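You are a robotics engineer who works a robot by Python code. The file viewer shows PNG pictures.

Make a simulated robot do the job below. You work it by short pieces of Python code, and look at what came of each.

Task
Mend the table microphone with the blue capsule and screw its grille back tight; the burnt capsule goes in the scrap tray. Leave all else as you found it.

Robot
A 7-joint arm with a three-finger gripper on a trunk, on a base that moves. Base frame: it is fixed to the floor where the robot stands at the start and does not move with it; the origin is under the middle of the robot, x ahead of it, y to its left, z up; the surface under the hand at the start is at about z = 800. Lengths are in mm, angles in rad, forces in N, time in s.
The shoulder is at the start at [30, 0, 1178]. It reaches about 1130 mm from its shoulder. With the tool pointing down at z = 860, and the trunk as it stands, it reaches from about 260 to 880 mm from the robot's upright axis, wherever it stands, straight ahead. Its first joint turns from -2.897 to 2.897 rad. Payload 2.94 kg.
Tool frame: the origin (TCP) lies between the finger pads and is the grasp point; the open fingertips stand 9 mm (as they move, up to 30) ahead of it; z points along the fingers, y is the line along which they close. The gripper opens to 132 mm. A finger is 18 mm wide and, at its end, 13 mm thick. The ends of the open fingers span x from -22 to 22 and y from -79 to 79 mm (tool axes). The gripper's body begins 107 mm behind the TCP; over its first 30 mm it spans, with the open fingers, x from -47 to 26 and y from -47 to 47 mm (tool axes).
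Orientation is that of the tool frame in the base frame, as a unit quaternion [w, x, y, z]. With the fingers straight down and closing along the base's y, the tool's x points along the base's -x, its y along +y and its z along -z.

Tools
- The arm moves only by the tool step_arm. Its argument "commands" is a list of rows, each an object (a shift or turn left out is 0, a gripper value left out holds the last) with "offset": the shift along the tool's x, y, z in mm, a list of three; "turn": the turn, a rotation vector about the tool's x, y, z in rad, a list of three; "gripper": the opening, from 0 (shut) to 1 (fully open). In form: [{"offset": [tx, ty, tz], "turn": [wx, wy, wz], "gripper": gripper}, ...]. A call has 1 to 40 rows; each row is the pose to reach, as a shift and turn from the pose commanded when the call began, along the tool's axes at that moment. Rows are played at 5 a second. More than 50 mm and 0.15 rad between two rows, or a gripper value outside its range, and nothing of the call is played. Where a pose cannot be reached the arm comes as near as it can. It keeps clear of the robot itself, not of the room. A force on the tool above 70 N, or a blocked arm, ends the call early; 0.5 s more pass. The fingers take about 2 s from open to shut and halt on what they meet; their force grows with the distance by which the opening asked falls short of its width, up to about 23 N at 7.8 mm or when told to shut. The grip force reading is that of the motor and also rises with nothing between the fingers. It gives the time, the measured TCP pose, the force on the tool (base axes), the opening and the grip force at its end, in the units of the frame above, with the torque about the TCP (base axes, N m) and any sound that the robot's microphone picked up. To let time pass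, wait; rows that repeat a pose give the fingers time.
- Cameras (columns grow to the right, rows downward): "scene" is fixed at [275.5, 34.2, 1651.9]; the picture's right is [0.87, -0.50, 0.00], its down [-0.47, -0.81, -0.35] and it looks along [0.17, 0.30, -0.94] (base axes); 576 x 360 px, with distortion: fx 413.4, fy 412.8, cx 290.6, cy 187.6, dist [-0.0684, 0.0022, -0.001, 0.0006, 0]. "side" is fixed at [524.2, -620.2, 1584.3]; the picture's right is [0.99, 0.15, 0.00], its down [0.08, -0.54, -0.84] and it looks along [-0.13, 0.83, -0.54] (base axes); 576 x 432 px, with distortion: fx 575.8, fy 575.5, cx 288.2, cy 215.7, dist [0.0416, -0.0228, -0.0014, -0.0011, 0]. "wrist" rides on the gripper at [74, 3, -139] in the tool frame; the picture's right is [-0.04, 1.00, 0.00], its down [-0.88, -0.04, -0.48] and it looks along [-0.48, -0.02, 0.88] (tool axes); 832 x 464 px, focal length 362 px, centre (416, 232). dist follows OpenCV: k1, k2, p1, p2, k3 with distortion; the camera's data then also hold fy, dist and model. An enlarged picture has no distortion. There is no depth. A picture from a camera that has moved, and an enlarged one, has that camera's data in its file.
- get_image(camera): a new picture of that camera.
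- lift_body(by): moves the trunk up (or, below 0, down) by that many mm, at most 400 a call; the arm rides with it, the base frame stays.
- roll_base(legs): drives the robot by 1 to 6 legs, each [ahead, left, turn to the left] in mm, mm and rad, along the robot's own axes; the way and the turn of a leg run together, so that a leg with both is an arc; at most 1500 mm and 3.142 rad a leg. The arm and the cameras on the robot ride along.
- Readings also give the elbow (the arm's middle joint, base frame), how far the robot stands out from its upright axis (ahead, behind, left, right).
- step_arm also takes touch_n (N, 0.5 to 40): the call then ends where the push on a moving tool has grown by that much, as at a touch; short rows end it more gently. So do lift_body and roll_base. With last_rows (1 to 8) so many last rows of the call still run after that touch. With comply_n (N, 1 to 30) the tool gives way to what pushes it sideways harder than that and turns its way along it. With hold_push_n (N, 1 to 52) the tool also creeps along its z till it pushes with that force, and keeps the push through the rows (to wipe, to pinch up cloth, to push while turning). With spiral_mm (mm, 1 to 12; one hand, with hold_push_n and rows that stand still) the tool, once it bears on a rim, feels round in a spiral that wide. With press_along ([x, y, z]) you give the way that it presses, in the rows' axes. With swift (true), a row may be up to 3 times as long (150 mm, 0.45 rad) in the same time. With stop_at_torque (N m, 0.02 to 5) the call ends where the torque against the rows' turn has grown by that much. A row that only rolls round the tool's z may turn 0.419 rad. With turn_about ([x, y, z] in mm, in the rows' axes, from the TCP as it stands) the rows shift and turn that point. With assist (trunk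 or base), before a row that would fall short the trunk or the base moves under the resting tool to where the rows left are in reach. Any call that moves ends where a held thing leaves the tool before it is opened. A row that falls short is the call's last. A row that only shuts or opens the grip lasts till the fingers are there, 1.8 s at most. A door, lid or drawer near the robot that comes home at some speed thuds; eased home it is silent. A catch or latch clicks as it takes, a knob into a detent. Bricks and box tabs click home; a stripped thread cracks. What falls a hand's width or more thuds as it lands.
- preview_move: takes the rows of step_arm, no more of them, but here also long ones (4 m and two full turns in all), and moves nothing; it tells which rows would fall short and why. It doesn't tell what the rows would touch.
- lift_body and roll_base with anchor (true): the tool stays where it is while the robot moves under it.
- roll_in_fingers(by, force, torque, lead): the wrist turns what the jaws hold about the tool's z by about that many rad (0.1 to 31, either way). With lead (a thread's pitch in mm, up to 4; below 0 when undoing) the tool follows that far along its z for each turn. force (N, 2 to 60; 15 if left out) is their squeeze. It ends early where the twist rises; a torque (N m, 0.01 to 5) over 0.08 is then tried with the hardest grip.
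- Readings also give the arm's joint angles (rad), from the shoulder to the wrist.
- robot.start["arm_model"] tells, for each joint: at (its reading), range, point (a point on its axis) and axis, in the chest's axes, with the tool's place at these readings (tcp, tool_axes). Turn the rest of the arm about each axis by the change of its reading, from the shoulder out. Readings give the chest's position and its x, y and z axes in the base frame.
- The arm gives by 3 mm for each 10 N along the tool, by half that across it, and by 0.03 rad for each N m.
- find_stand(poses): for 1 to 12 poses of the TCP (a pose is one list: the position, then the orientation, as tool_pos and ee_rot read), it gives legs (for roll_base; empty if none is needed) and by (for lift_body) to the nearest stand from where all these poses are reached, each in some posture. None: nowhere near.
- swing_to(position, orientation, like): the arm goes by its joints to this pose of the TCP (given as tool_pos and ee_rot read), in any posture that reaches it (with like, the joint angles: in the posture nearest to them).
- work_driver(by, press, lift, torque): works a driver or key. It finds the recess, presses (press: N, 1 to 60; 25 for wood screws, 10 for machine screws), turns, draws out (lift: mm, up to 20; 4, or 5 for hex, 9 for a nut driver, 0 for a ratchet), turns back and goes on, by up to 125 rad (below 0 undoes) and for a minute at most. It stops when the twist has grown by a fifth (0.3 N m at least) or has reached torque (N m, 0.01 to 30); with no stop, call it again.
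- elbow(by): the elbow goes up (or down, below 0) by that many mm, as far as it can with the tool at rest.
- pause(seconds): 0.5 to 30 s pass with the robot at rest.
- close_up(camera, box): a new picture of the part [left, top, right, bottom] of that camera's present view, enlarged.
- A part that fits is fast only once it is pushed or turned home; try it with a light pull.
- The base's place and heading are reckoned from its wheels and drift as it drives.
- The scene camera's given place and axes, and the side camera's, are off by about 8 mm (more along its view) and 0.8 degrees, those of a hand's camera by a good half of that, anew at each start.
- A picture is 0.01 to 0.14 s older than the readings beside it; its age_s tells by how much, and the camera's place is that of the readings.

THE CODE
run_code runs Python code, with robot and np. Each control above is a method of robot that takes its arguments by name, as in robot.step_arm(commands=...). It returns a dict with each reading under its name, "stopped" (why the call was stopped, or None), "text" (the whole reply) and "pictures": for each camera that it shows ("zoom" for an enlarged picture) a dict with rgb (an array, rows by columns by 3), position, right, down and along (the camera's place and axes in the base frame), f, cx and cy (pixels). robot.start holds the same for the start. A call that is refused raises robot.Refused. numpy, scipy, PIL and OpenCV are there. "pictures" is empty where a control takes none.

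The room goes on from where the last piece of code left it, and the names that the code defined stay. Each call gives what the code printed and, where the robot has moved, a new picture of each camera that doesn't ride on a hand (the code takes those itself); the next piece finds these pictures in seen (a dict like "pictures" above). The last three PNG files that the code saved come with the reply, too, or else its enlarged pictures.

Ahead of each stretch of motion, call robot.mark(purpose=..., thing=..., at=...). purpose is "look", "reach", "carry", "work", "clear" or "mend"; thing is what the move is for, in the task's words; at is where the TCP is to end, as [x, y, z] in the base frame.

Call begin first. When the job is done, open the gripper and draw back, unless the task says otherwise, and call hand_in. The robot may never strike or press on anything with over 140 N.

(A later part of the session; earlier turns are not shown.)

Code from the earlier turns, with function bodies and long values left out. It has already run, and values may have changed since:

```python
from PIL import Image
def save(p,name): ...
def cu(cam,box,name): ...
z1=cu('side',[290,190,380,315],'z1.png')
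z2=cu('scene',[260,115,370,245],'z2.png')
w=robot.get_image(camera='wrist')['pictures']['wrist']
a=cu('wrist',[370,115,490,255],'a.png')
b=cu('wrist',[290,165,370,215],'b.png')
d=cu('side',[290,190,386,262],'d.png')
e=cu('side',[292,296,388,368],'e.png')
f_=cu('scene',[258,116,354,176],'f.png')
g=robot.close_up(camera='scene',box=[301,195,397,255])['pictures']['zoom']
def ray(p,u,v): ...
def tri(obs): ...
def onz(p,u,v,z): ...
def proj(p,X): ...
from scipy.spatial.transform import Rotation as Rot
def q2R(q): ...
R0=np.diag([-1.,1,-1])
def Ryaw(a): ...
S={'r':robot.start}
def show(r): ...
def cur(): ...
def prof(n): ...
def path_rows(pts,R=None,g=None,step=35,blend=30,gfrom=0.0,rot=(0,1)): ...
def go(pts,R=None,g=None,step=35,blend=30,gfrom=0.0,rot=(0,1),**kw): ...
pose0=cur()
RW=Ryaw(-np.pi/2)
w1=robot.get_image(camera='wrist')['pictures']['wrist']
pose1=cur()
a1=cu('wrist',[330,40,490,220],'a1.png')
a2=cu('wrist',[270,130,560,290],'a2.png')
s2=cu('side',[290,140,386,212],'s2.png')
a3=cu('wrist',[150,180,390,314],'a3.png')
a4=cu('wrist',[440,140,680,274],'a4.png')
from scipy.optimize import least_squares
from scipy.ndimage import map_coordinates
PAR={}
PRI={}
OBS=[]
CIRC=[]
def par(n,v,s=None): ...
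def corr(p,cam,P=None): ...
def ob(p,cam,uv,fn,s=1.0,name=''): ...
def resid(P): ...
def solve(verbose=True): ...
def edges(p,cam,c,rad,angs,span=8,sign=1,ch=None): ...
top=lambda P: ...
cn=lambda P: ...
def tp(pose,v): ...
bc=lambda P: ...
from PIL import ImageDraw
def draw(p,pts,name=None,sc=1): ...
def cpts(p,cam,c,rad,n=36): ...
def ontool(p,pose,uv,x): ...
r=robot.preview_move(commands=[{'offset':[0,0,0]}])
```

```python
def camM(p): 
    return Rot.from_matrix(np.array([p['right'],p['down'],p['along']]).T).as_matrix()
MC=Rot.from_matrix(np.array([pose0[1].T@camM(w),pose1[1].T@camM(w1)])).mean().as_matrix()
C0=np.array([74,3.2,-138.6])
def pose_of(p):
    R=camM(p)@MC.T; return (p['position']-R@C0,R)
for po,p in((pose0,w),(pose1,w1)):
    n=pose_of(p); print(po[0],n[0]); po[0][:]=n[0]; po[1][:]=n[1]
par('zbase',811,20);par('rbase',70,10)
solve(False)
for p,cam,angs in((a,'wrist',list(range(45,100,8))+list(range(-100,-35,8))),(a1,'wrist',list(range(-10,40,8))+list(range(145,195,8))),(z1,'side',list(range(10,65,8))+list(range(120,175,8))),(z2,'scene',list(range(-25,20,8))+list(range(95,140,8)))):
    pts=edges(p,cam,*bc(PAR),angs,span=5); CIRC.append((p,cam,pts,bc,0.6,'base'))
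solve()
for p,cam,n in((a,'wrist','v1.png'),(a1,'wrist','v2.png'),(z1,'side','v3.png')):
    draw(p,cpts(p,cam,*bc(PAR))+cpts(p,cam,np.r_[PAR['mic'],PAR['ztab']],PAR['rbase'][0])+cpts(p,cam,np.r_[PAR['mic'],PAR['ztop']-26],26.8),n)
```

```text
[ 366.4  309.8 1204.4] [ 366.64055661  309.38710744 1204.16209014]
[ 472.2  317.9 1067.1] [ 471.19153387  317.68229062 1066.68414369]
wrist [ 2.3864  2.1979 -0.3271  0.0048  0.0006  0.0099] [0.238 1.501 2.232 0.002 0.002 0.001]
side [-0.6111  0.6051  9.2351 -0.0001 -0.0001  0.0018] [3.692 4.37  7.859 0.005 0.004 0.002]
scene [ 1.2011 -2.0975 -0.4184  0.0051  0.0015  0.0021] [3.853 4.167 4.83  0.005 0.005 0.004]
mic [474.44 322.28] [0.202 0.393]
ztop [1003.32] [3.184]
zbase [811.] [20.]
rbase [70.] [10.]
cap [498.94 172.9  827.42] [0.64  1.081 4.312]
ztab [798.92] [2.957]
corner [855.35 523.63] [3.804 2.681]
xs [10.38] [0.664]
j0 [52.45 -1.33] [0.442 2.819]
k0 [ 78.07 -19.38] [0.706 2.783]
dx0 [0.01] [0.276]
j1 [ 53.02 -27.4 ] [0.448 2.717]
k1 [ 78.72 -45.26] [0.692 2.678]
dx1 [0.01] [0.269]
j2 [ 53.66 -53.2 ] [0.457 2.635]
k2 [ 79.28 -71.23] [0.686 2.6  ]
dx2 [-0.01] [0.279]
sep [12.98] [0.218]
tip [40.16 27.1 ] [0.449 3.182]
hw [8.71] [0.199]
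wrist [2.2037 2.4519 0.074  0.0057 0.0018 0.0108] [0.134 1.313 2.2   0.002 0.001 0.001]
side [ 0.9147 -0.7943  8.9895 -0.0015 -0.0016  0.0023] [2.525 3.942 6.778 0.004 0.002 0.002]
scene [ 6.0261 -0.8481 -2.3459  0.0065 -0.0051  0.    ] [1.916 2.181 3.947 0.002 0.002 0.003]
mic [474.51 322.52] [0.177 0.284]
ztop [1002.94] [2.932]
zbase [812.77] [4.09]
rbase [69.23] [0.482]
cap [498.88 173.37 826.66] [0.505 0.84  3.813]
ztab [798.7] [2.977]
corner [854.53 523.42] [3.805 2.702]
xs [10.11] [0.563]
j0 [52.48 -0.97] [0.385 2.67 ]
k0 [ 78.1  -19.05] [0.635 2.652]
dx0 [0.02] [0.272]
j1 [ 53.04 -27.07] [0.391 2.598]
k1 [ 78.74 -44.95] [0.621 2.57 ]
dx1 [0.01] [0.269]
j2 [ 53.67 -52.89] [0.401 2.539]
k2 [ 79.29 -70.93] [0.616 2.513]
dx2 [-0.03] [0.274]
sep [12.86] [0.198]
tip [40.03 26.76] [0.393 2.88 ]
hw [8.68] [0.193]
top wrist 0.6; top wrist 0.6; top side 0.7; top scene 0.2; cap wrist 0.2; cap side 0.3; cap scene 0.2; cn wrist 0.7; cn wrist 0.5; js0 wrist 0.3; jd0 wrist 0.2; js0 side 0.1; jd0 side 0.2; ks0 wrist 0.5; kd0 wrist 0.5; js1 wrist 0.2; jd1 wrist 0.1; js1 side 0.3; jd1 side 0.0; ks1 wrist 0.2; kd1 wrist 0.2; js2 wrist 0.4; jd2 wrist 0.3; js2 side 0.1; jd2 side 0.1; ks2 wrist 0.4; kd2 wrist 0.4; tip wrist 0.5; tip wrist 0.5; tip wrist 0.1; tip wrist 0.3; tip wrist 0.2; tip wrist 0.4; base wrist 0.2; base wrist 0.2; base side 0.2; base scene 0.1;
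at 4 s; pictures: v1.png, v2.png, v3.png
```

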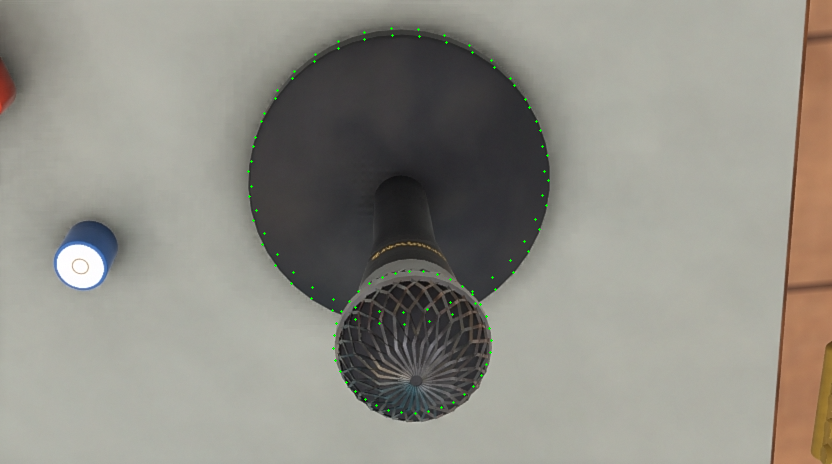

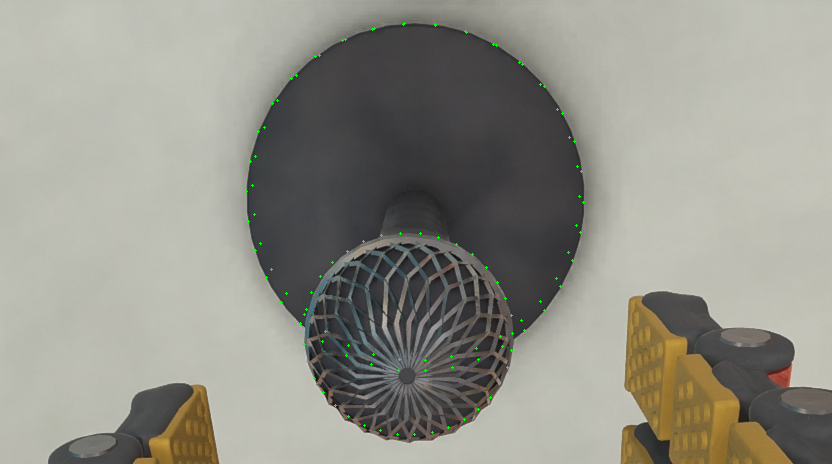

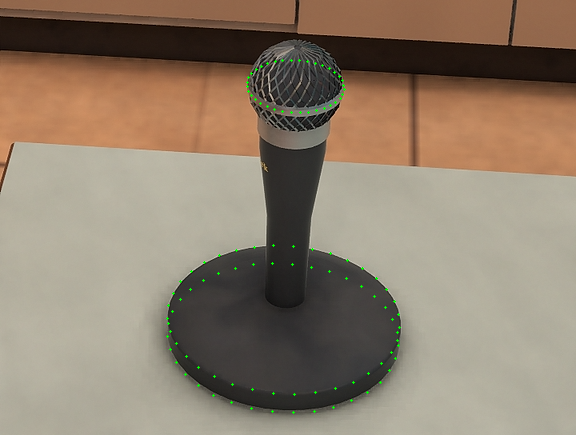

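```python
def wpic(name=None):
    p=robot.get_image(camera='wrist')['pictures']['wrist']
    if name: save(p,name)
    return p
def rel(dv): return cur()[0]+np.array(dv,float)
tgt=rel(np.r_[PAR['mic'],991]-pose1[0])
robot.mark(purpose='reach',thing='grille',at=tgt.tolist())
r=go([tgt],RW,g=66,step=22)
w2=wpic('w2.png'); pose2=pose_of(w2); print(pose2[0])
a5=cu('wrist',[270,140,560,302],'a5.png')
s3=cu('side',[290,175,386,247],'s3.png')
print(proj(corr(a5,'wrist'),top(PAR)))
draw(a5,cpts(a5,'wrist',np.r_[PAR['mic'],PAR['ztop']-26],26.8),'a5.png')
```

```text
{'stopped': None, 't': 5.5, 'tool_pos': [474.2, 324.3, 988.9], 'ee_rot': [-0.001, 0.709, -0.706, -0.002], 'contact_force': [0.2, 0.2, 0.1], 'ft_torque': [0.0, -0.01, 0.01], 'opening': 66.0, 'grasp_force': 0.0, 'joint angles': [-0.625, 0.239, 0.48, 1.672, 0.009, 0.744, -0.956], "joints allow a turn about the tool's z of": [3.84, -1.92]}
[476.04163411 322.0044074  991.70489196]
[412.96857432 286.82576103]
at 5 s; pictures: scene, side, w2.png, s3.png, a5.png
```

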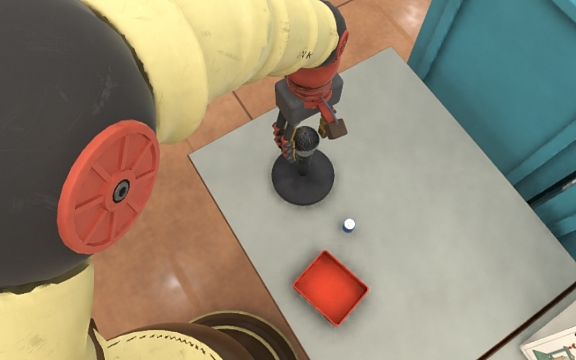

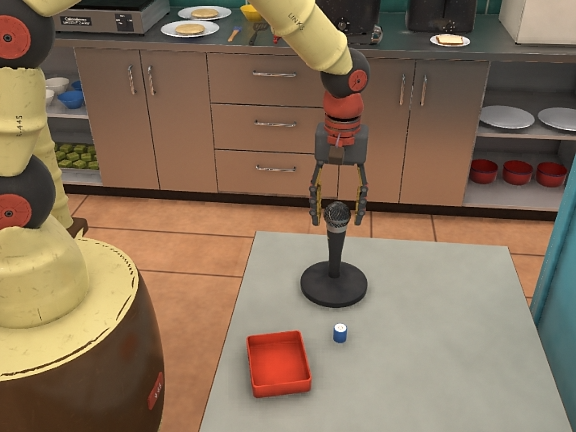

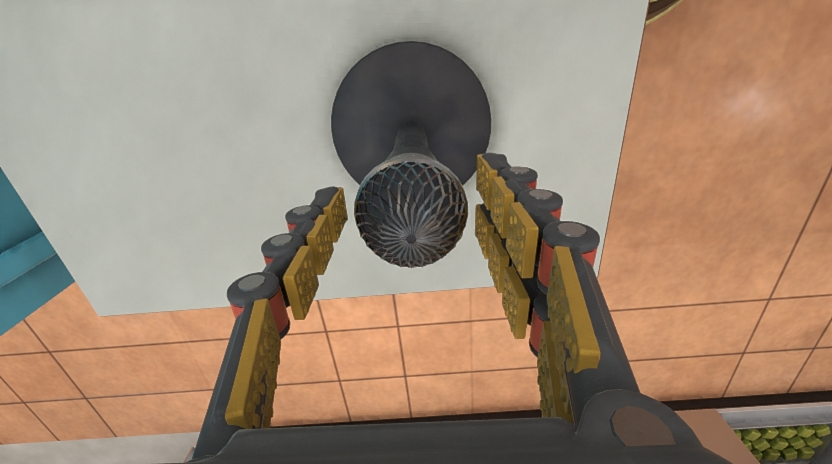

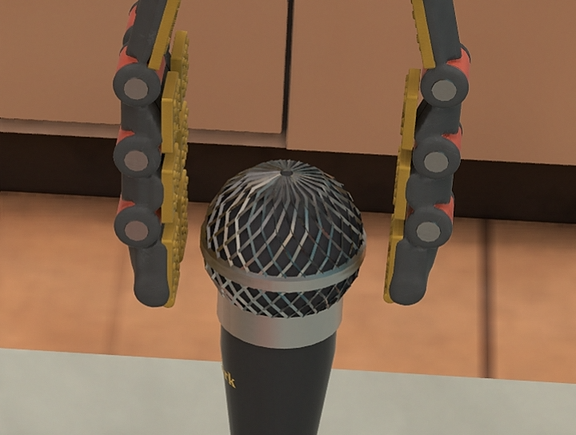

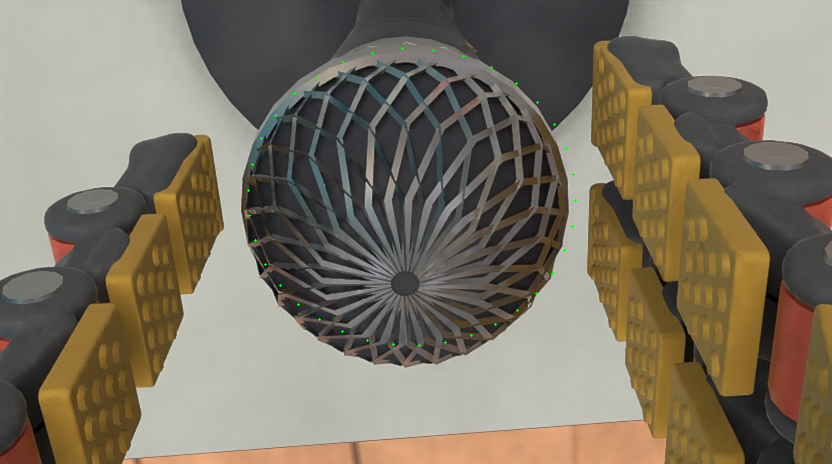

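```python
# track the commanded pose
Rm0=q2R(robot.start['ee_rot']);pm0=np.array(robot.start['tool_pos']);Rm1=q2R([-0.001,-0.706,0.709,-0.003]);pm1=np.array([472.2,317.9,1067.1])
pc0=np.array([366.5,309.6,1204.3]);pc1=pc0+R0@Rm0.T@(np.array([473,319,1065])-pm0);Rc1=R0@Rm0.T@RW
pc2=pc1+Rc1@Rm1.T@(tgt-pm1);Rc2=Rc1@Rm1.T@RW
print(pc1,pc2,Rot.from_matrix(Rc2@RW.T).as_rotvec(),Rot.from_matrix(pose2[1]@RW.T).as_rotvec(),Rot.from_matrix(cur()[1]@RW.T).as_rotvec())
POSES={}
def key(p): return tuple(np.round(p['position'],1))
def addpose(name,p,others,sp=0.7,sr=0.0015):
    L=[pose_of(p)]+others
    m=(np.mean([x[0] for x in L],0),Rot.from_matrix(np.array([L[0][1],L[1][1]])).mean().as_matrix())
    POSES[key(p)]=(name,m); POSES[name]=(name,m); par(name,[0]*6,[sp]*3+[sr]*3)
def tpose(name,P=None):
    P=P or PAR; m=POSES[name][1]; return m[0]+P[name][:3],Rot.from_rotvec(P[name][3:]).as_matrix()@m[1]
def corr(p,cam,P=None):
    P=P or PAR; dlt=P[cam]
    if cam=='wrist' and key(p) in POSES:
        t,R=tpose(POSES[key(p)][0],P); M=R@MC; pos=t+R@C0
    else: M=np.array([p['right'],p['down'],p['along']]).T; pos=np.array(p['position'])
    M2=M@Rot.from_rotvec(dlt[3:]).as_matrix()
    q=dict(p); q['position']=pos+M@dlt[:3]; q['right'],q['down'],q['along']=M2.T
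    return q
addpose('P0',w,[(pm0,Rm0)]);addpose('P1',w1,[(pm1,Rm1),(pc1,Rc1)]);addpose('P2',w2,[cur(),(pc2,Rc2)])
_res=resid
def resid(P):
    for po,n in((pose0,'P0'),(pose1,'P1'),(pose2,'P2')):
        t,R=tpose(n,P);po[0][:]=t;po[1][:]=R
    return _res(P)
ob(a5,'wrist',(405,283.5),top,1,'top2')
for i,(ws,wd,ss,sd_) in enumerate([((92,201),(714,85),(428,231),(136,230)),((33,286),(775,154),(436,161),(135,160)),(None,None,(444,91),(135,89))]):
    par(f'l{i}',[46,2-25*i])
    fs=lambda P,i=i:tp(pose2,[P['xs'][0]+P[f'dx{i}'][0],-P[f'l{i}'][0],P[f'l{i}'][1]])
    fd=lambda P,i=i:tp(pose2,[P['xs'][0]+P[f'dx{i}'][0]+P['sep'][0],P[f'l{i}'][0],P[f'l{i}'][1]])
    if ws: ob(a5,'wrist',ws,fs,1.5,f'ls{i}');ob(a5,'wrist',wd,fd,1.5,f'ld{i}')
    ob(s3,'side',ss,fs,1,f'ls{i}');ob(s3,'side',sd_,fd,1,f'ld{i}')
a6=robot.close_up(camera='wrist',box=[320,30,500,200])['pictures']['zoom']
CIRC.append((a6,'wrist',edges(a6,'wrist',*bc(PAR),list(range(-10,40,8))+list(range(160,195,8)),span=4),bc,0.6,'base'))
ob(w2,'wrist',(103,316),cn,1,'cn')
solve()
t,R=tpose('P2');print('\n',t,Rot.from_matrix(R@RW.T).as_rotvec(),'ball in tool',R.T@(np.r_[PAR['mic'],PAR['ztop']-26]-t))
```

```text
[ 473.37858652  318.8        1065.11347859] [476.61706411 324.0761283  989.45518277] [0.00564944 0.00082685 0.00424591] [0.00283119 0.00177653 0.00420902] [0.00424027 0.00141342 0.00424027]
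wrist [ 2.0065  1.9029 -1.445   0.0033  0.0033  0.0105] [0.188 1.364 2.209 0.002 0.001 0.001]
side [ 2.6027  0.7225  2.2528 -0.0009 -0.0027  0.0026] [2.583 3.918 5.928 0.004 0.002 0.002]
scene [ 6.3005  0.0031 -6.4858  0.0072 -0.0052 -0.0005] [1.987 2.225 3.91  0.002 0.002 0.004]
mic [475.3  323.19] [0.483 0.63 ]
ztop [1001.66] [2.739]
zbase [810.22] [3.6]
rbase [69.81] [0.428]
cap [499.95 172.93 824.23] [0.655 0.941 3.365]
ztab [797.07] [3.191]
corner [855.06 525.37] [4.055 2.889]
xs [10.5] [0.702]
j0 [52.88 -1.06] [0.334 2.583]
k0 [ 78.81 -19.16] [0.566 2.581]
dx0 [-0.04] [0.264]
j1 [ 53.45 -27.35] [0.34  2.533]
k1 [ 79.46 -45.28] [0.551 2.519]
dx1 [0.01] [0.26]
j2 [ 54.08 -53.39] [0.355 2.496]
k2 [ 79.99 -71.52] [0.565 2.481]
dx2 [0.05] [0.274]
sep [13.03] [0.203]
tip [40.49 27.38] [0.458 3.012]
hw [8.77] [0.2]
P0 [-0.19 -0.03 -0.23 -0.    0.   -0.  ] [0.622 0.604 0.653 0.001 0.001 0.001]
P1 [ 0.04  0.25 -0.33 -0.    0.    0.  ] [0.471 0.51  0.563 0.001 0.001 0.001]
P2 [ 0.01 -0.16  0.77  0.    0.   -0.  ] [0.472 0.513 0.644 0.001 0.001 0.001]
l0 [45.79  0.51] [0.304 2.605]
l1 [ 46.39 -25.49] [0.311 2.548]
l2 [ 47.23 -51.21] [0.346 2.515]
top wrist 0.1; top wrist 0.2; top side 0.1; top scene 0.3; cap wrist 0.2; cap side 0.1; cap scene 0.2; cn wrist 0.8; cn wrist 0.9; js0 wrist 0.3; jd0 wrist 0.0; js0 side 0.1; jd0 side 0.2; ks0 wrist 0.6; kd0 wrist 0.6; js1 wrist 0.2; jd1 wrist 0.0; js1 side 0.1; jd1 side 0.1; ks1 wrist 0.2; kd1 wrist 0.2; js2 wrist 0.3; jd2 wrist 0.3; js2 side 0.1; jd2 side 0.2; ks2 wrist 0.4; kd2 wrist 0.4; tip wrist 0.4; tip wrist 0.6; tip wrist 0.1; tip wrist 0.3; tip wrist 0.1; tip wrist 0.3; top2 wrist 0.5; ls0 wrist 0.3; ld0 wrist 0.3; ls0 side 0.2; ld0 side 0.1; ls1 wrist 0.2; ld1 wrist 0.4; ls1 side 0.4; ld1 side 0.7; ls2 side 0.2; ld2 side 0.2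; cn wrist 1.0; base wrist 0.2; base wrist 0.1; base side 0.3; base scene 0.1; base wrist 0.5; 
 [475.63039675 323.29569745 990.78560632] [0.00386171 0.00213969 0.00349883] ball in tool [ 0.1598551   0.30208546 15.12179904]
at 5 s; pictures: 031_zoom.png
```

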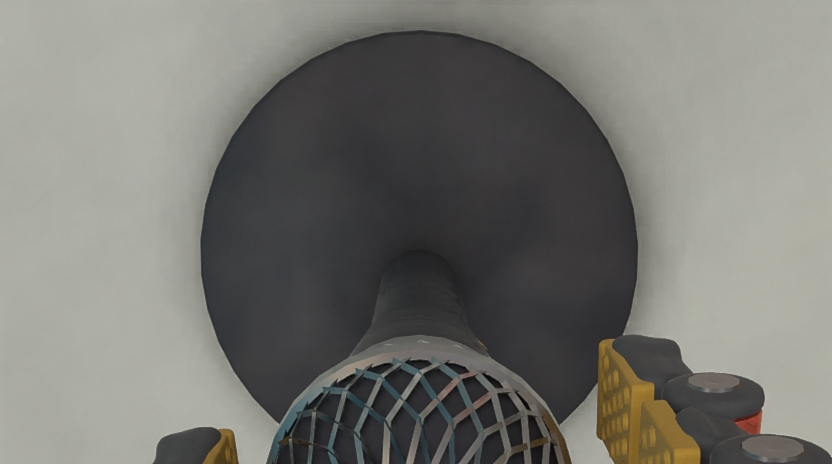

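```python
CMD={'p':pc2.copy(),'R':Rc2.copy()}
def meas(): return np.array(S['r']['tool_pos'],float),q2R(S['r']['ee_rot'])
def cur(): return CMD['p'].copy(),CMD['R'].copy()
def play(rows,**kw):
    r=robot.step_arm(commands=rows,**kw); show(r)
    if r['stopped'] or any(k in kw for k in('hold_push_n','comply_n')):
        CMD['p'],CMD['R']=meas(); print('CMD reset from reading')
    else:
        CMD['p']=CMD['p']+CMD['R']@np.array(rows[-1].get('offset',[0,0,0]),float); CMD['R']=CMD['R']@Rot.from_rotvec(rows[-1].get('turn',[0,0,0])).as_matrix()
    return r
def go(pts,R=None,g=None,step=35,blend=30,gfrom=0.0,rot=(0,1),**kw): return play(path_rows(pts,R,g,step,blend,gfrom,rot),**kw)
def row(p=None,R=None,g=None):
    p0,Rc=cur(); o={'offset':[0,0,0]}
    if p is not None: o['offset']=(Rc.T@(np.array(p,float)-p0)).tolist()
    if R is not None: o['turn']=Rot.from_matrix(Rc.T@R).as_rotvec().tolist()
    if g is not None: o['gripper']=float(g/132)
    return o
MIC=np.array([476.3,324.0])
robot.mark(purpose='reach',thing='grille',at=[*MIC,989.5])
r=play([row([*MIC,989.5],RW,44)]*6)
robot.mark(purpose='work',thing='grille',at=[*MIC,989.5])
r=play([{'turn':[0,0,-x]} for x in (0.04,0.1,0.18,0.26,0.34,0.4)],stop_at_torque=0.8)
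s4=cu('side',[290,190,386,262],'s4.png'); a7=cu('wrist',[270,110,560,272],'a7.png')
```

```text
{'stopped': None, 't': 7.1, 'tool_pos': [474.2, 323.8, 989.2], 'ee_rot': [0.0, 0.708, -0.707, 0.002], 'contact_force': [0.9, -3.3, 0.4], 'mean force': [0.26, -0.83, 0.69], 'ft_torque': [-0.03, 0.01, 0.05], 'opening': 51.7, 'grasp_force': 18.0, 'joint angles': [-0.63, 0.241, 0.48, 1.67, -0.005, 0.747, -0.937], "joints allow a turn about the tool's z of": [3.84, -1.92]}
{'stopped': None, 't': 9.1, 'tool_pos': [471.4, 323.1, 990.9], 'ee_rot': [0.0, 0.833, -0.554, -0.001], 'contact_force': [-6.5, 2.5, 0.4], 'ft_torque': [0.05, -0.07, -0.18], 'opening': 50.8, 'grasp_force': 13.5, 'joint angles': [-0.625, 0.237, 0.482, 1.672, 0.009, 0.747, -1.349], "joints allow a turn about the tool's z of": [4.363, -1.571]}
at 9 s; pictures: scene, side, s4.png, a7.png
```

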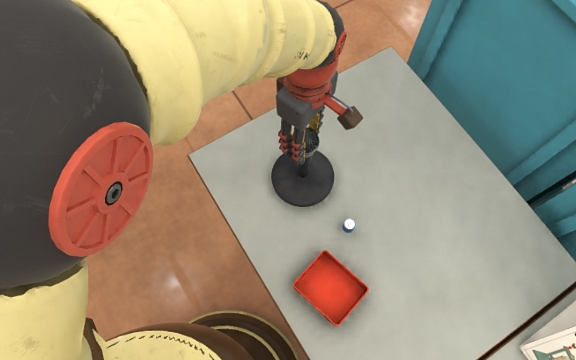

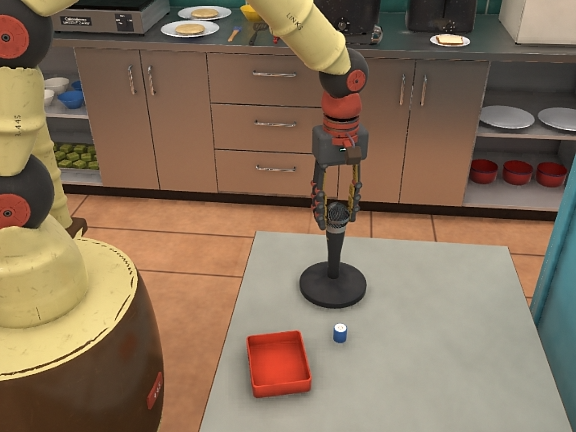

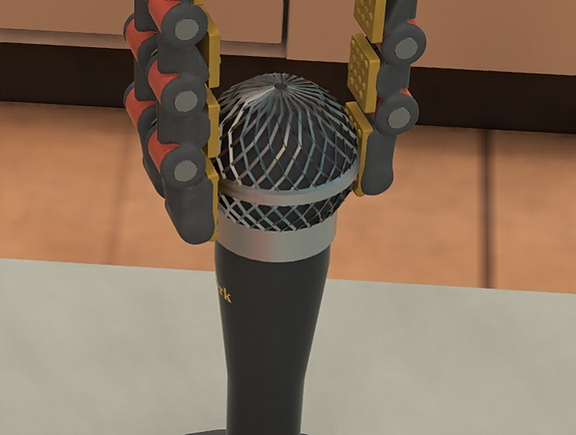

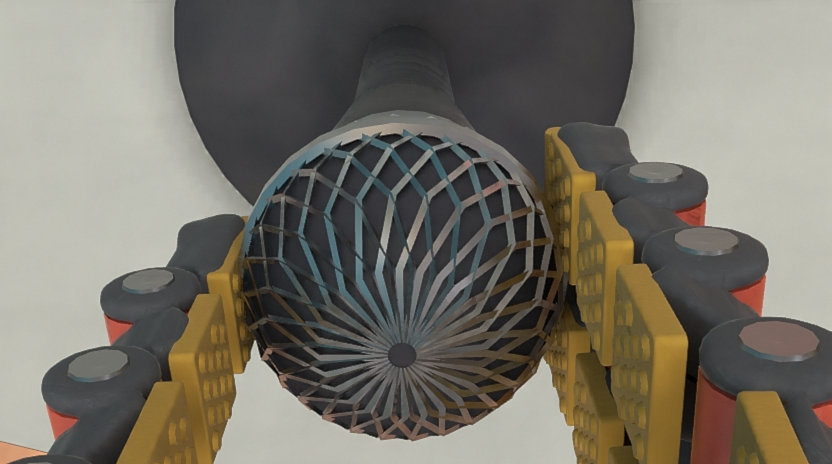

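```python
def fitcirc(p,cam,pts,z,rad=None):
    q=corr(p,cam); X=np.array([onz(q,u,v,z)[:2] for u,v in pts])
    if rad is None:
        rr=least_squares(lambda c:np.linalg.norm(X-c[:2],axis=1)-c[2],np.r_[X.mean(0),20],loss='soft_l1',f_scale=0.3)
    else: rr=least_squares(lambda c:np.linalg.norm(X-c,axis=1)-rad,PAR['mic'],loss='soft_l1',f_scale=0.3)
    return rr.x.round(2),np.abs(rr.fun).mean().round(2)
def zoom(cam,box): return robot.close_up(camera=cam,box=box)['pictures']['zoom']
def foot(ps=None,pc=None):
    ps=ps or zoom('side',[290,190,380,315]); pc=pc or zoom('scene',[260,115,370,245]); out=[]
    for p,cam,angs in((ps,'side',list(range(-180,60,6))+list(range(125,180,6))),(pc,'scene',list(range(-200,0,6)))):
        c=np.r_[PAR['mic'],PAR['zbase']-6]
        out.append(fitcirc(p,cam,edges(p,cam,c,70,angs,span=14),c[2]))
    return out,ps,pc
print(foot(z1,z2)[0]); o,ps,pc=foot(); print(o)
save(ps,'ps.png');save(pc,'pc.png')
im=Image.new('RGB',(1200,800)); im.paste(Image.fromarray(d['rgb'].astype(np.uint8)).crop((200,200,350,400)).resize((600,800),Image.BICUBIC),(0,0)); im.paste(Image.fromarray(s4['rgb'].astype(np.uint8)).crop((194,203,344,403)).resize((600,800),Image.BICUBIC),(600,0)); im.save('cmp.png')
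print(onz(corr(s4,'side'),281,85.5,PAR['ztop'][0]))
```

```text
[(array([475.38, 321.69,  73.31]), np.float64(1.79)), (array([474.93, 321.98,  70.26]), np.float64(0.52))]
[(array([473.54, 319.57,  73.42]), np.float64(1.81)), (array([473.23, 319.86,  70.32]), np.float64(0.52))]
[ 473.67667552  320.67006901 1001.66398107]
at 9 s; pictures: ps.png, pc.png, cmp.png
```

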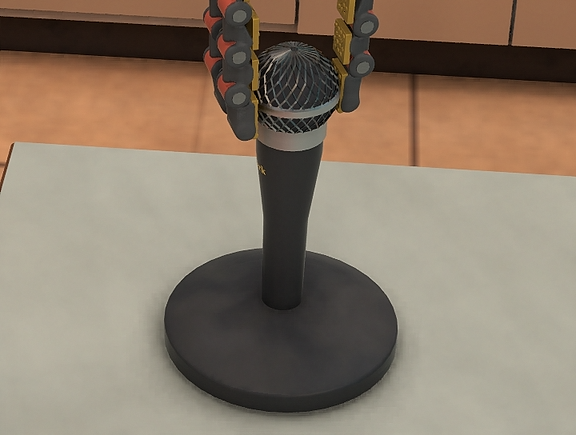

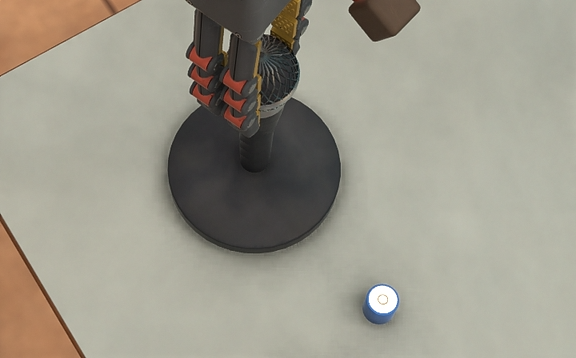

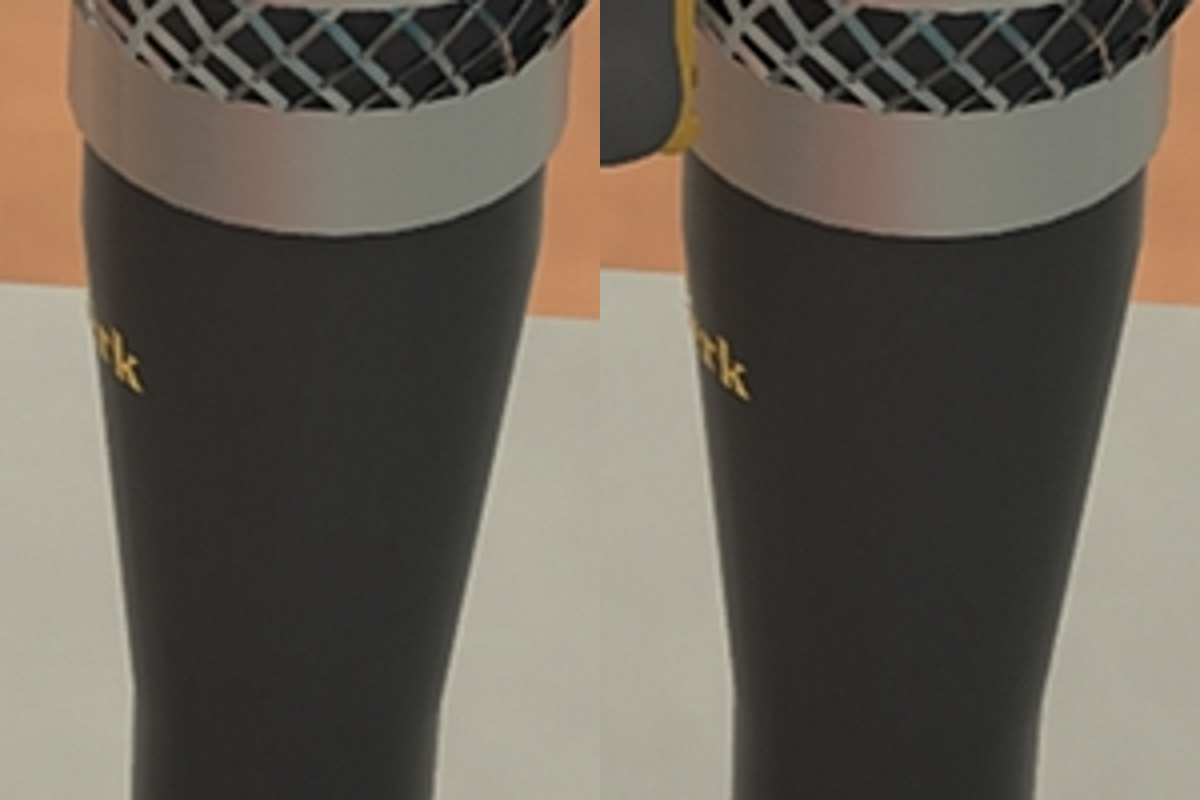

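```python
def toolcam(p):
    q=dict(p); dlt=PAR['wrist']; M2=MC@Rot.from_rotvec(dlt[3:]).as_matrix()
    q['position']=C0+MC@dlt[:3]; q['right'],q['down'],q['along']=M2.T; return q
print(onz(toolcam(a5),405,283.5,-10.9),onz(toolcam(a7),402,355,-10.9))
MIC=MIC+[-1.8,-2.1]
robot.mark(purpose='work',thing='grille',at=[*MIC,989.8])
p0,Rc=cur()
rows=[row(p0+(np.r_[MIC,989.8]-p0)*min(1,(i+1)/2),Ryaw(-np.pi/2-0.4-x)) for i,x in enumerate((0.02,0.08,0.18,0.3,0.42,0.54,0.6))]
r=play(rows,stop_at_torque=0.8)
o,ps,pc=foot(); print(o)
s4=cu('side',[290,190,386,262],'s4.png'); a7=cu('wrist',[270,110,560,272],'a7.png')
```

```text
[  0.05980662   0.45325649 -10.9       ] [  2.4363842    0.16136022 -10.9       ]
{'stopped': None, 't': 11.1, 'tool_pos': [470.5, 322.4, 991.2], 'ee_rot': [0.0, 0.96, -0.281, 0.0], 'contact_force': [-3.4, 7.1, -0.5], 'ft_torque': [0.05, 0.08, -0.07], 'opening': 50.7, 'grasp_force': 13.3, 'joint angles': [-0.627, 0.229, 0.487, 1.679, 0.005, 0.744, -1.948], "joints allow a turn about the tool's z of": [4.887, -1.047]}
[(array([473.31, 319.33,  73.46]), np.float64(1.8)), (array([473.01, 319.56,  70.45]), np.float64(0.47))]
at 11 s; pictures: scene, side, s4.png, a7.png
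```

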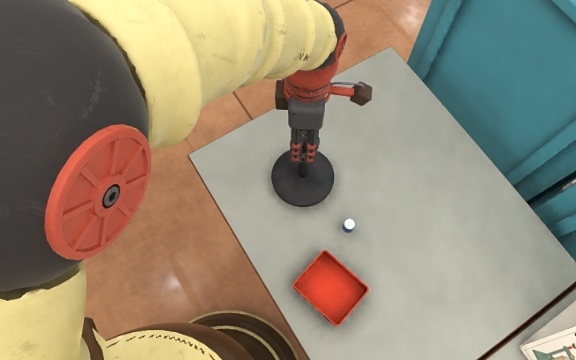

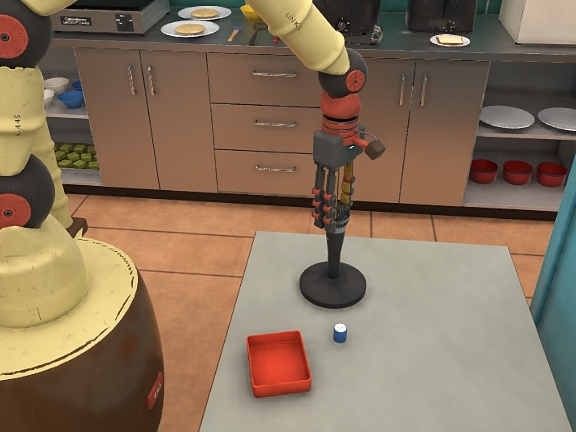

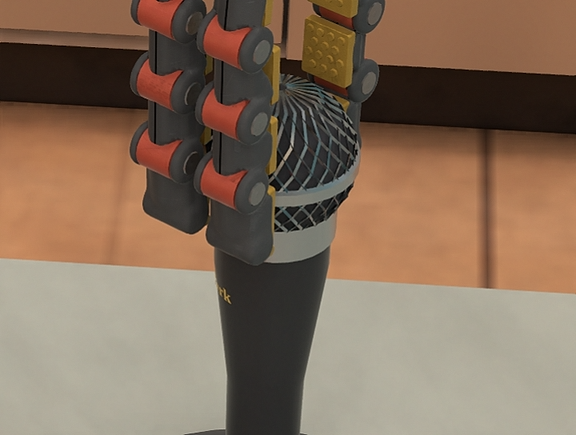

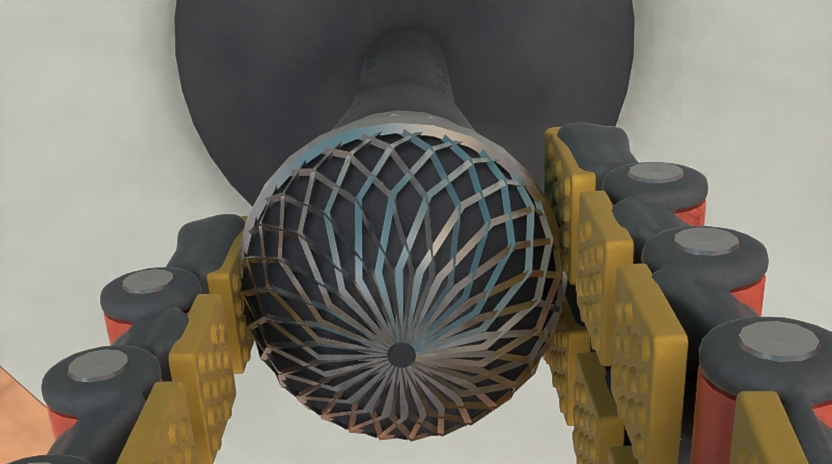

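```python
robot.mark(purpose='work',thing='grille',at=[*MIC,995])
r=robot.roll_in_fingers(by=-14,force=15,lead=-2); show(r); print(r['text'])
o,ps,pc=foot(); print(o)
s4=cu('side',[290,190,386,262],'s4.png'); a7=cu('wrist',[270,110,560,272],'a7.png')
```

```text
{'stopped': None, 't': 49.8, 'tool_pos': [473.5, 321.3, 996.9], 'ee_rot': [-0.004, -0.425, 0.905, -0.004], 'contact_force': [0.2, 0.0, -0.5], 'mean force': [-0.28, -0.49, -1.45], 'ft_torque': [0.02, 0.01, 0.01], 'opening': 74.6, 'grasp_force': 0.1, 'joint angles': [-0.63, 0.201, 0.541, 1.628, -0.009, 0.778, -0.239], 'fingers rolled': -13.998, 'strokes': 6}
t: 49.8
tool_pos: [473.5, 321.3, 996.9]
ee_rot: [-0.004, -0.425, 0.905, -0.004]
contact_force: [0.2, 0.0, -0.5]
mean force: [-0.28, -0.49, -1.45]
ft_torque: [0.02, 0.01, 0.01]
opening: 74.6
grasp_force: 0.1
joint angles: [-0.63, 0.201, 0.541, 1.628, -0.009, 0.778, -0.239]
elbow: [212.3, 133.6, 1534.3]
trunk travel left (down, up): [-242.0, 298.0]
robot x, y, heading: [2.0, -1.2, -0.001]
stands out: [541.0, 270.0, 389.0, 270.0]
chest position: [4.9, 3.6, 1177.0]
chest axes: [[1.0, 0.0, -0.0038], [0.0, 1.0, -0.0033], [0.0038, 0.0033, 1.0]]
fingers rolled: -13.998
strokes: 6
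[(array([473.33, 319.19,  73.41]), np.float64(1.76)), (array([473.  , 319.5 ,  70.41]), np.float64(0.47))]
at 50 s; pictures: scene, side, s4.png, a7.png
```

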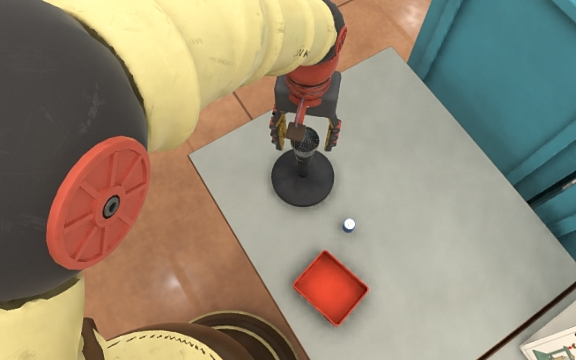

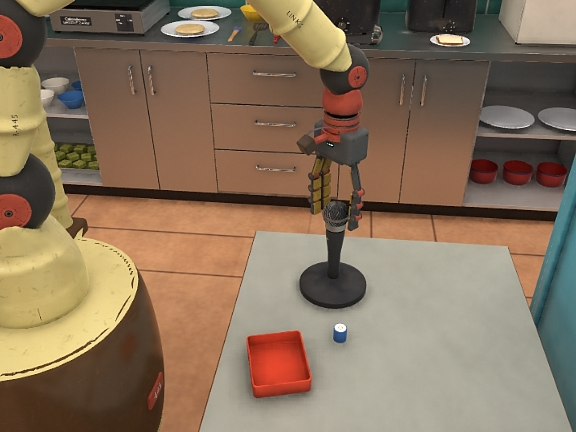

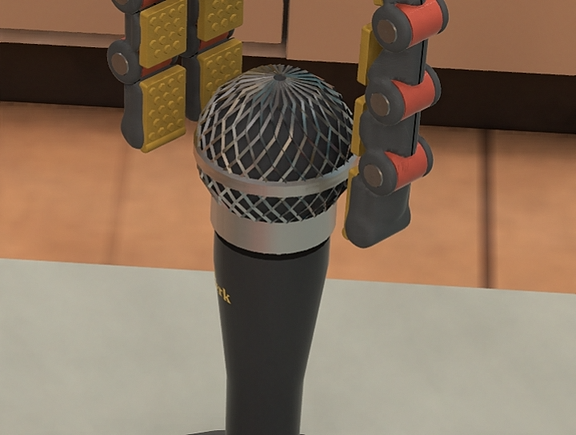

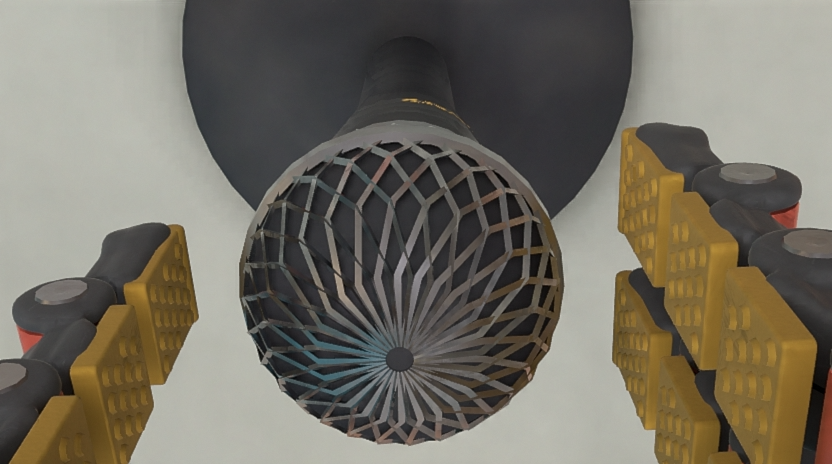

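```python
robot.mark(purpose='work',thing='grille',at=[*MIC,1000])
r=robot.roll_in_fingers(by=-14,force=15,lead=-1.7); show(r); print(r['text'])
o,ps,pc=foot(); print(o)
s4=cu('side',[290,190,386,262],'s4.png'); a7=cu('wrist',[270,110,560,272],'a7.png')
```

```text
{'stopped': 'it has come off its thread and is still held', 't': 64.0, 'tool_pos': [474.0, 320.8, 1002.6], 'ee_rot': [0.003, 1.0, 0.003, 0.002], 'contact_force': [-0.6, 0.9, -0.2], 'ft_torque': [0.01, 0.04, -0.01], 'opening': 51.1, 'grasp_force': 22.6, 'joint angles': [-0.63, 0.185, 0.541, 1.635, -0.01, 0.775, -2.508], 'fingers rolled': -5.411, 'strokes': 3}
t: 64.0
tool_pos: [474.0, 320.8, 1002.6]
ee_rot: [0.003, 1.0, 0.003, 0.002]
contact_force: [-0.6, 0.9, -0.2]
ft_torque: [0.01, 0.04, -0.01]
opening: 51.1
grasp_force: 22.6
joint angles: [-0.63, 0.185, 0.541, 1.635, -0.01, 0.775, -2.508]
elbow: [207.7, 131.0, 1537.5]
trunk travel left (down, up): [-242.0, 298.0]
robot x, y, heading: [2.0, -1.2, -0.001]
stands out: [568.0, 270.0, 387.0, 270.0]
chest position: [5.0, 3.6, 1177.0]
chest axes: [[1.0, 0.0, -0.0039], [0.0, 1.0, -0.0033], [0.0039, 0.0033, 1.0]]
fingers rolled: -5.411
strokes: 3
stopped: it has come off its thread and is still held
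[(array([473.32, 319.19,  73.41]), np.float64(1.75)), (array([472.99, 319.54,  70.44]), np.float64(0.46))]
at 64 s; pictures: scene, side, s4.png, a7.png
```

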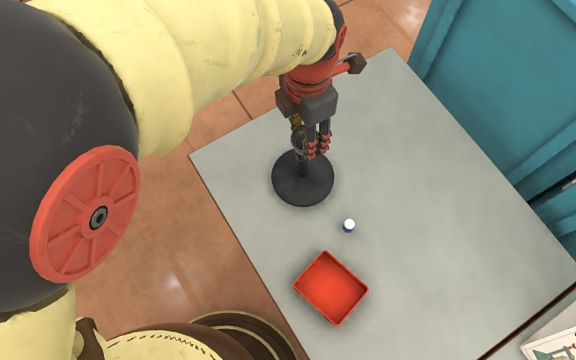

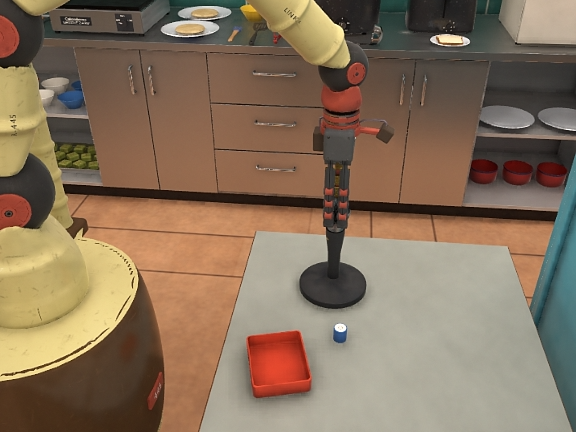

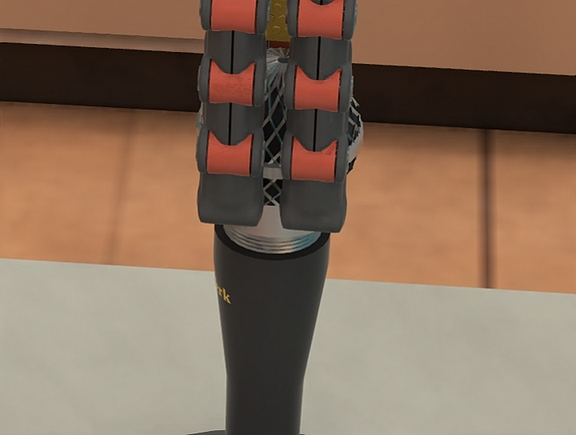

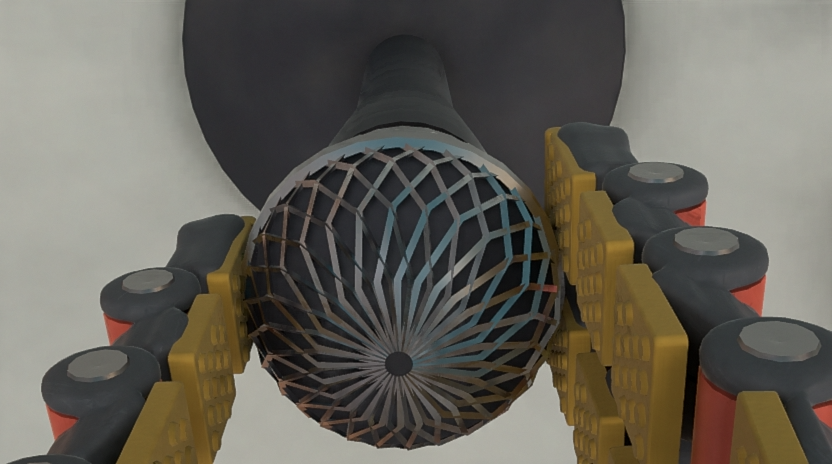

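```python
def yaw_of(R): M=R0.T@R; return np.arctan2(M[1,0],M[0,0])
def zat(p,cam,u,v,xy,roff=0):
    o,dd=ray(corr(p,cam),u,v); h=np.linalg.norm(np.array(xy)-o[:2])-roff; return o[2]+dd[2]*h/np.linalg.norm(dd[:2])
zcol=zat(d,'side',278,258.5,PAR['mic'],20); print('collar bottom',zcol,'grille height',PAR['ztop']-zcol)
print('table by capsule foot',zat(e,'side',286,283,PAR['cap'][:2],12),'by mic foot',zat(z1,'side',284,409,PAR['mic'],70))
mic2=PAR['mic']+[-2.0,-2.5]
ztop_now=zat(s4,'side',281,53,mic2); pw=pose_of(a7); print(ztop_now,pw[0],yaw_of(pw[1]),yaw_of(meas()[1]))
CMD['p']=np.r_[MIC,(meas()[0][2]+pw[0][2])/2-1.0]; CMD['R']=Ryaw(yaw_of(meas()[1]))
GP=np.array([605.,255.])
robot.mark(purpose='carry',thing='grille',at=[*GP,845])
r=go([[*MIC,1075],[*GP,1040],[*GP,860]],RW,step=30,blend=25,rot=(0.12,0.95))
s5=cu('side',[290,190,386,262],'s5.png'); s6=cu('side',[355,255,451,327],'s6.png'); c5=cu('scene',[258,116,354,176],'c5.png')
```

```text
collar bottom 946.8630419502806 grille height [54.80093912]
table by capsule foot 796.6409615077745 by mic foot 799.5228673559147
1013.7228771688854 [ 472.72412065  321.08563601 1004.19462015] 3.1373715019169572 3.13558070197386
{'stopped': None, 't': 68.2, 'tool_pos': [604.5, 253.5, 861.5], 'ee_rot': [0.0, -0.707, 0.707, -0.002], 'contact_force': [-0.3, -0.4, -0.8], 'ft_torque': [-0.01, 0.01, -0.01], 'opening': 51.1, 'grasp_force': 22.8, 'joint angles': [-0.415, 0.538, 0.565, 1.374, -0.005, 0.654, -1.152], "joints allow a turn about the tool's z of": [4.014, -1.745]}
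at 68 s; pictures: scene, side, s5.png, s6.png, c5.png
```

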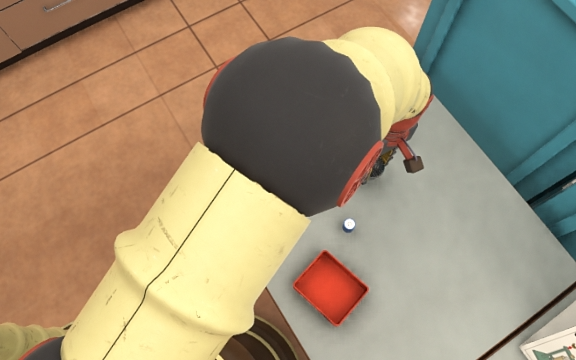

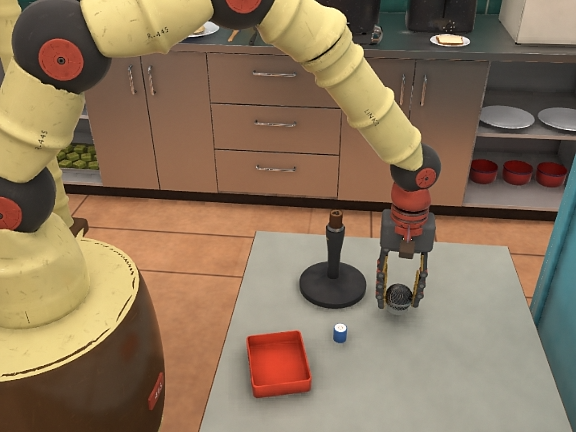

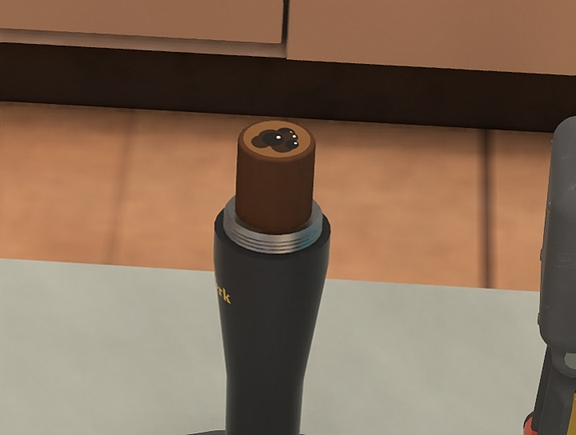

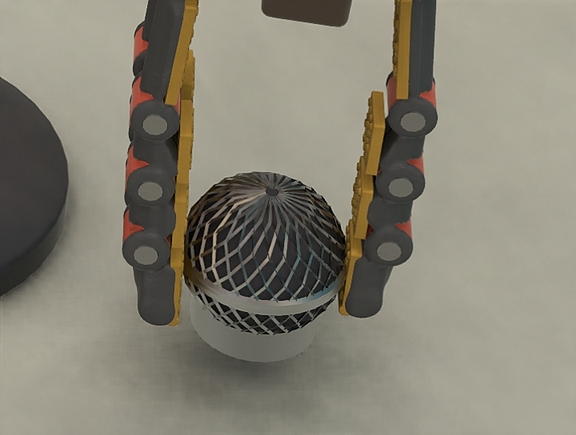

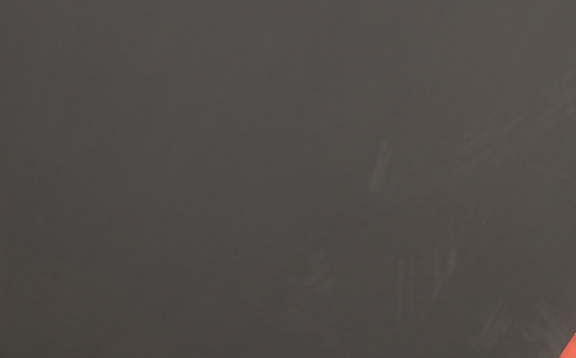

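```python
print('burnt top',zat(s5,'side',276.5,139,mic2),'neck top',zat(s5,'side',273,239,mic2,15.7),'capsule foot',zat(s5,'side',274,235,mic2,12.5),'shoulder',zat(s5,'side',272,254,mic2,15.7))
print(onz(corr(s5,'side'),276.5,139,zat(s5,'side',276.5,139,mic2)))
robot.mark(purpose='carry',thing='grille',at=[*GP,843])
r=play([row([*GP,z]) for z in (855,850,847,845,843.5,842,840.5,839,837.5,836)],touch_n=3)
w3=wpic('w3.png'); print(pose_of(w3)[0]); s6=cu('side',[355,255,451,327],'s6.png'); a8=cu('wrist',[270,110,560,272],'a8.png')
```

```text
burnt top 981.3393488852096 neck top 953.0676431134702 capsule foot 952.4726565537399 shoulder 947.1860608404709
[473.08464717 320.68109265 981.33934889]
{'stopped': "stopped in row 8: the force on the tool changed by as much as was asked; the commanded pose now lies on the row's line, as far along as the tool got", 't': 70.4, 'tool_pos': [603.8, 252.0, 842.7], 'ee_rot': [0.0, 0.707, -0.707, 0.002], 'contact_force': [-0.1, -0.3, 0.0], 'ft_torque': [0.06, -0.06, 0.0], 'opening': 51.1, 'grasp_force': 22.3, 'joint angles': [-0.415, 0.565, 0.576, 1.361, -0.005, 0.63, -1.152], "joints allow a turn about the tool's z of": [4.014, -1.745], 'stopped in row 8': "the force on the tool changed by as much as was asked; the commanded pose now lies on the row's line, as far along as the tool got"}
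CMD reset from reading
[605.37290133 253.10870178 843.50893524]
at 70 s; pictures: scene, side, w3.png, s6.png, a8.png
```

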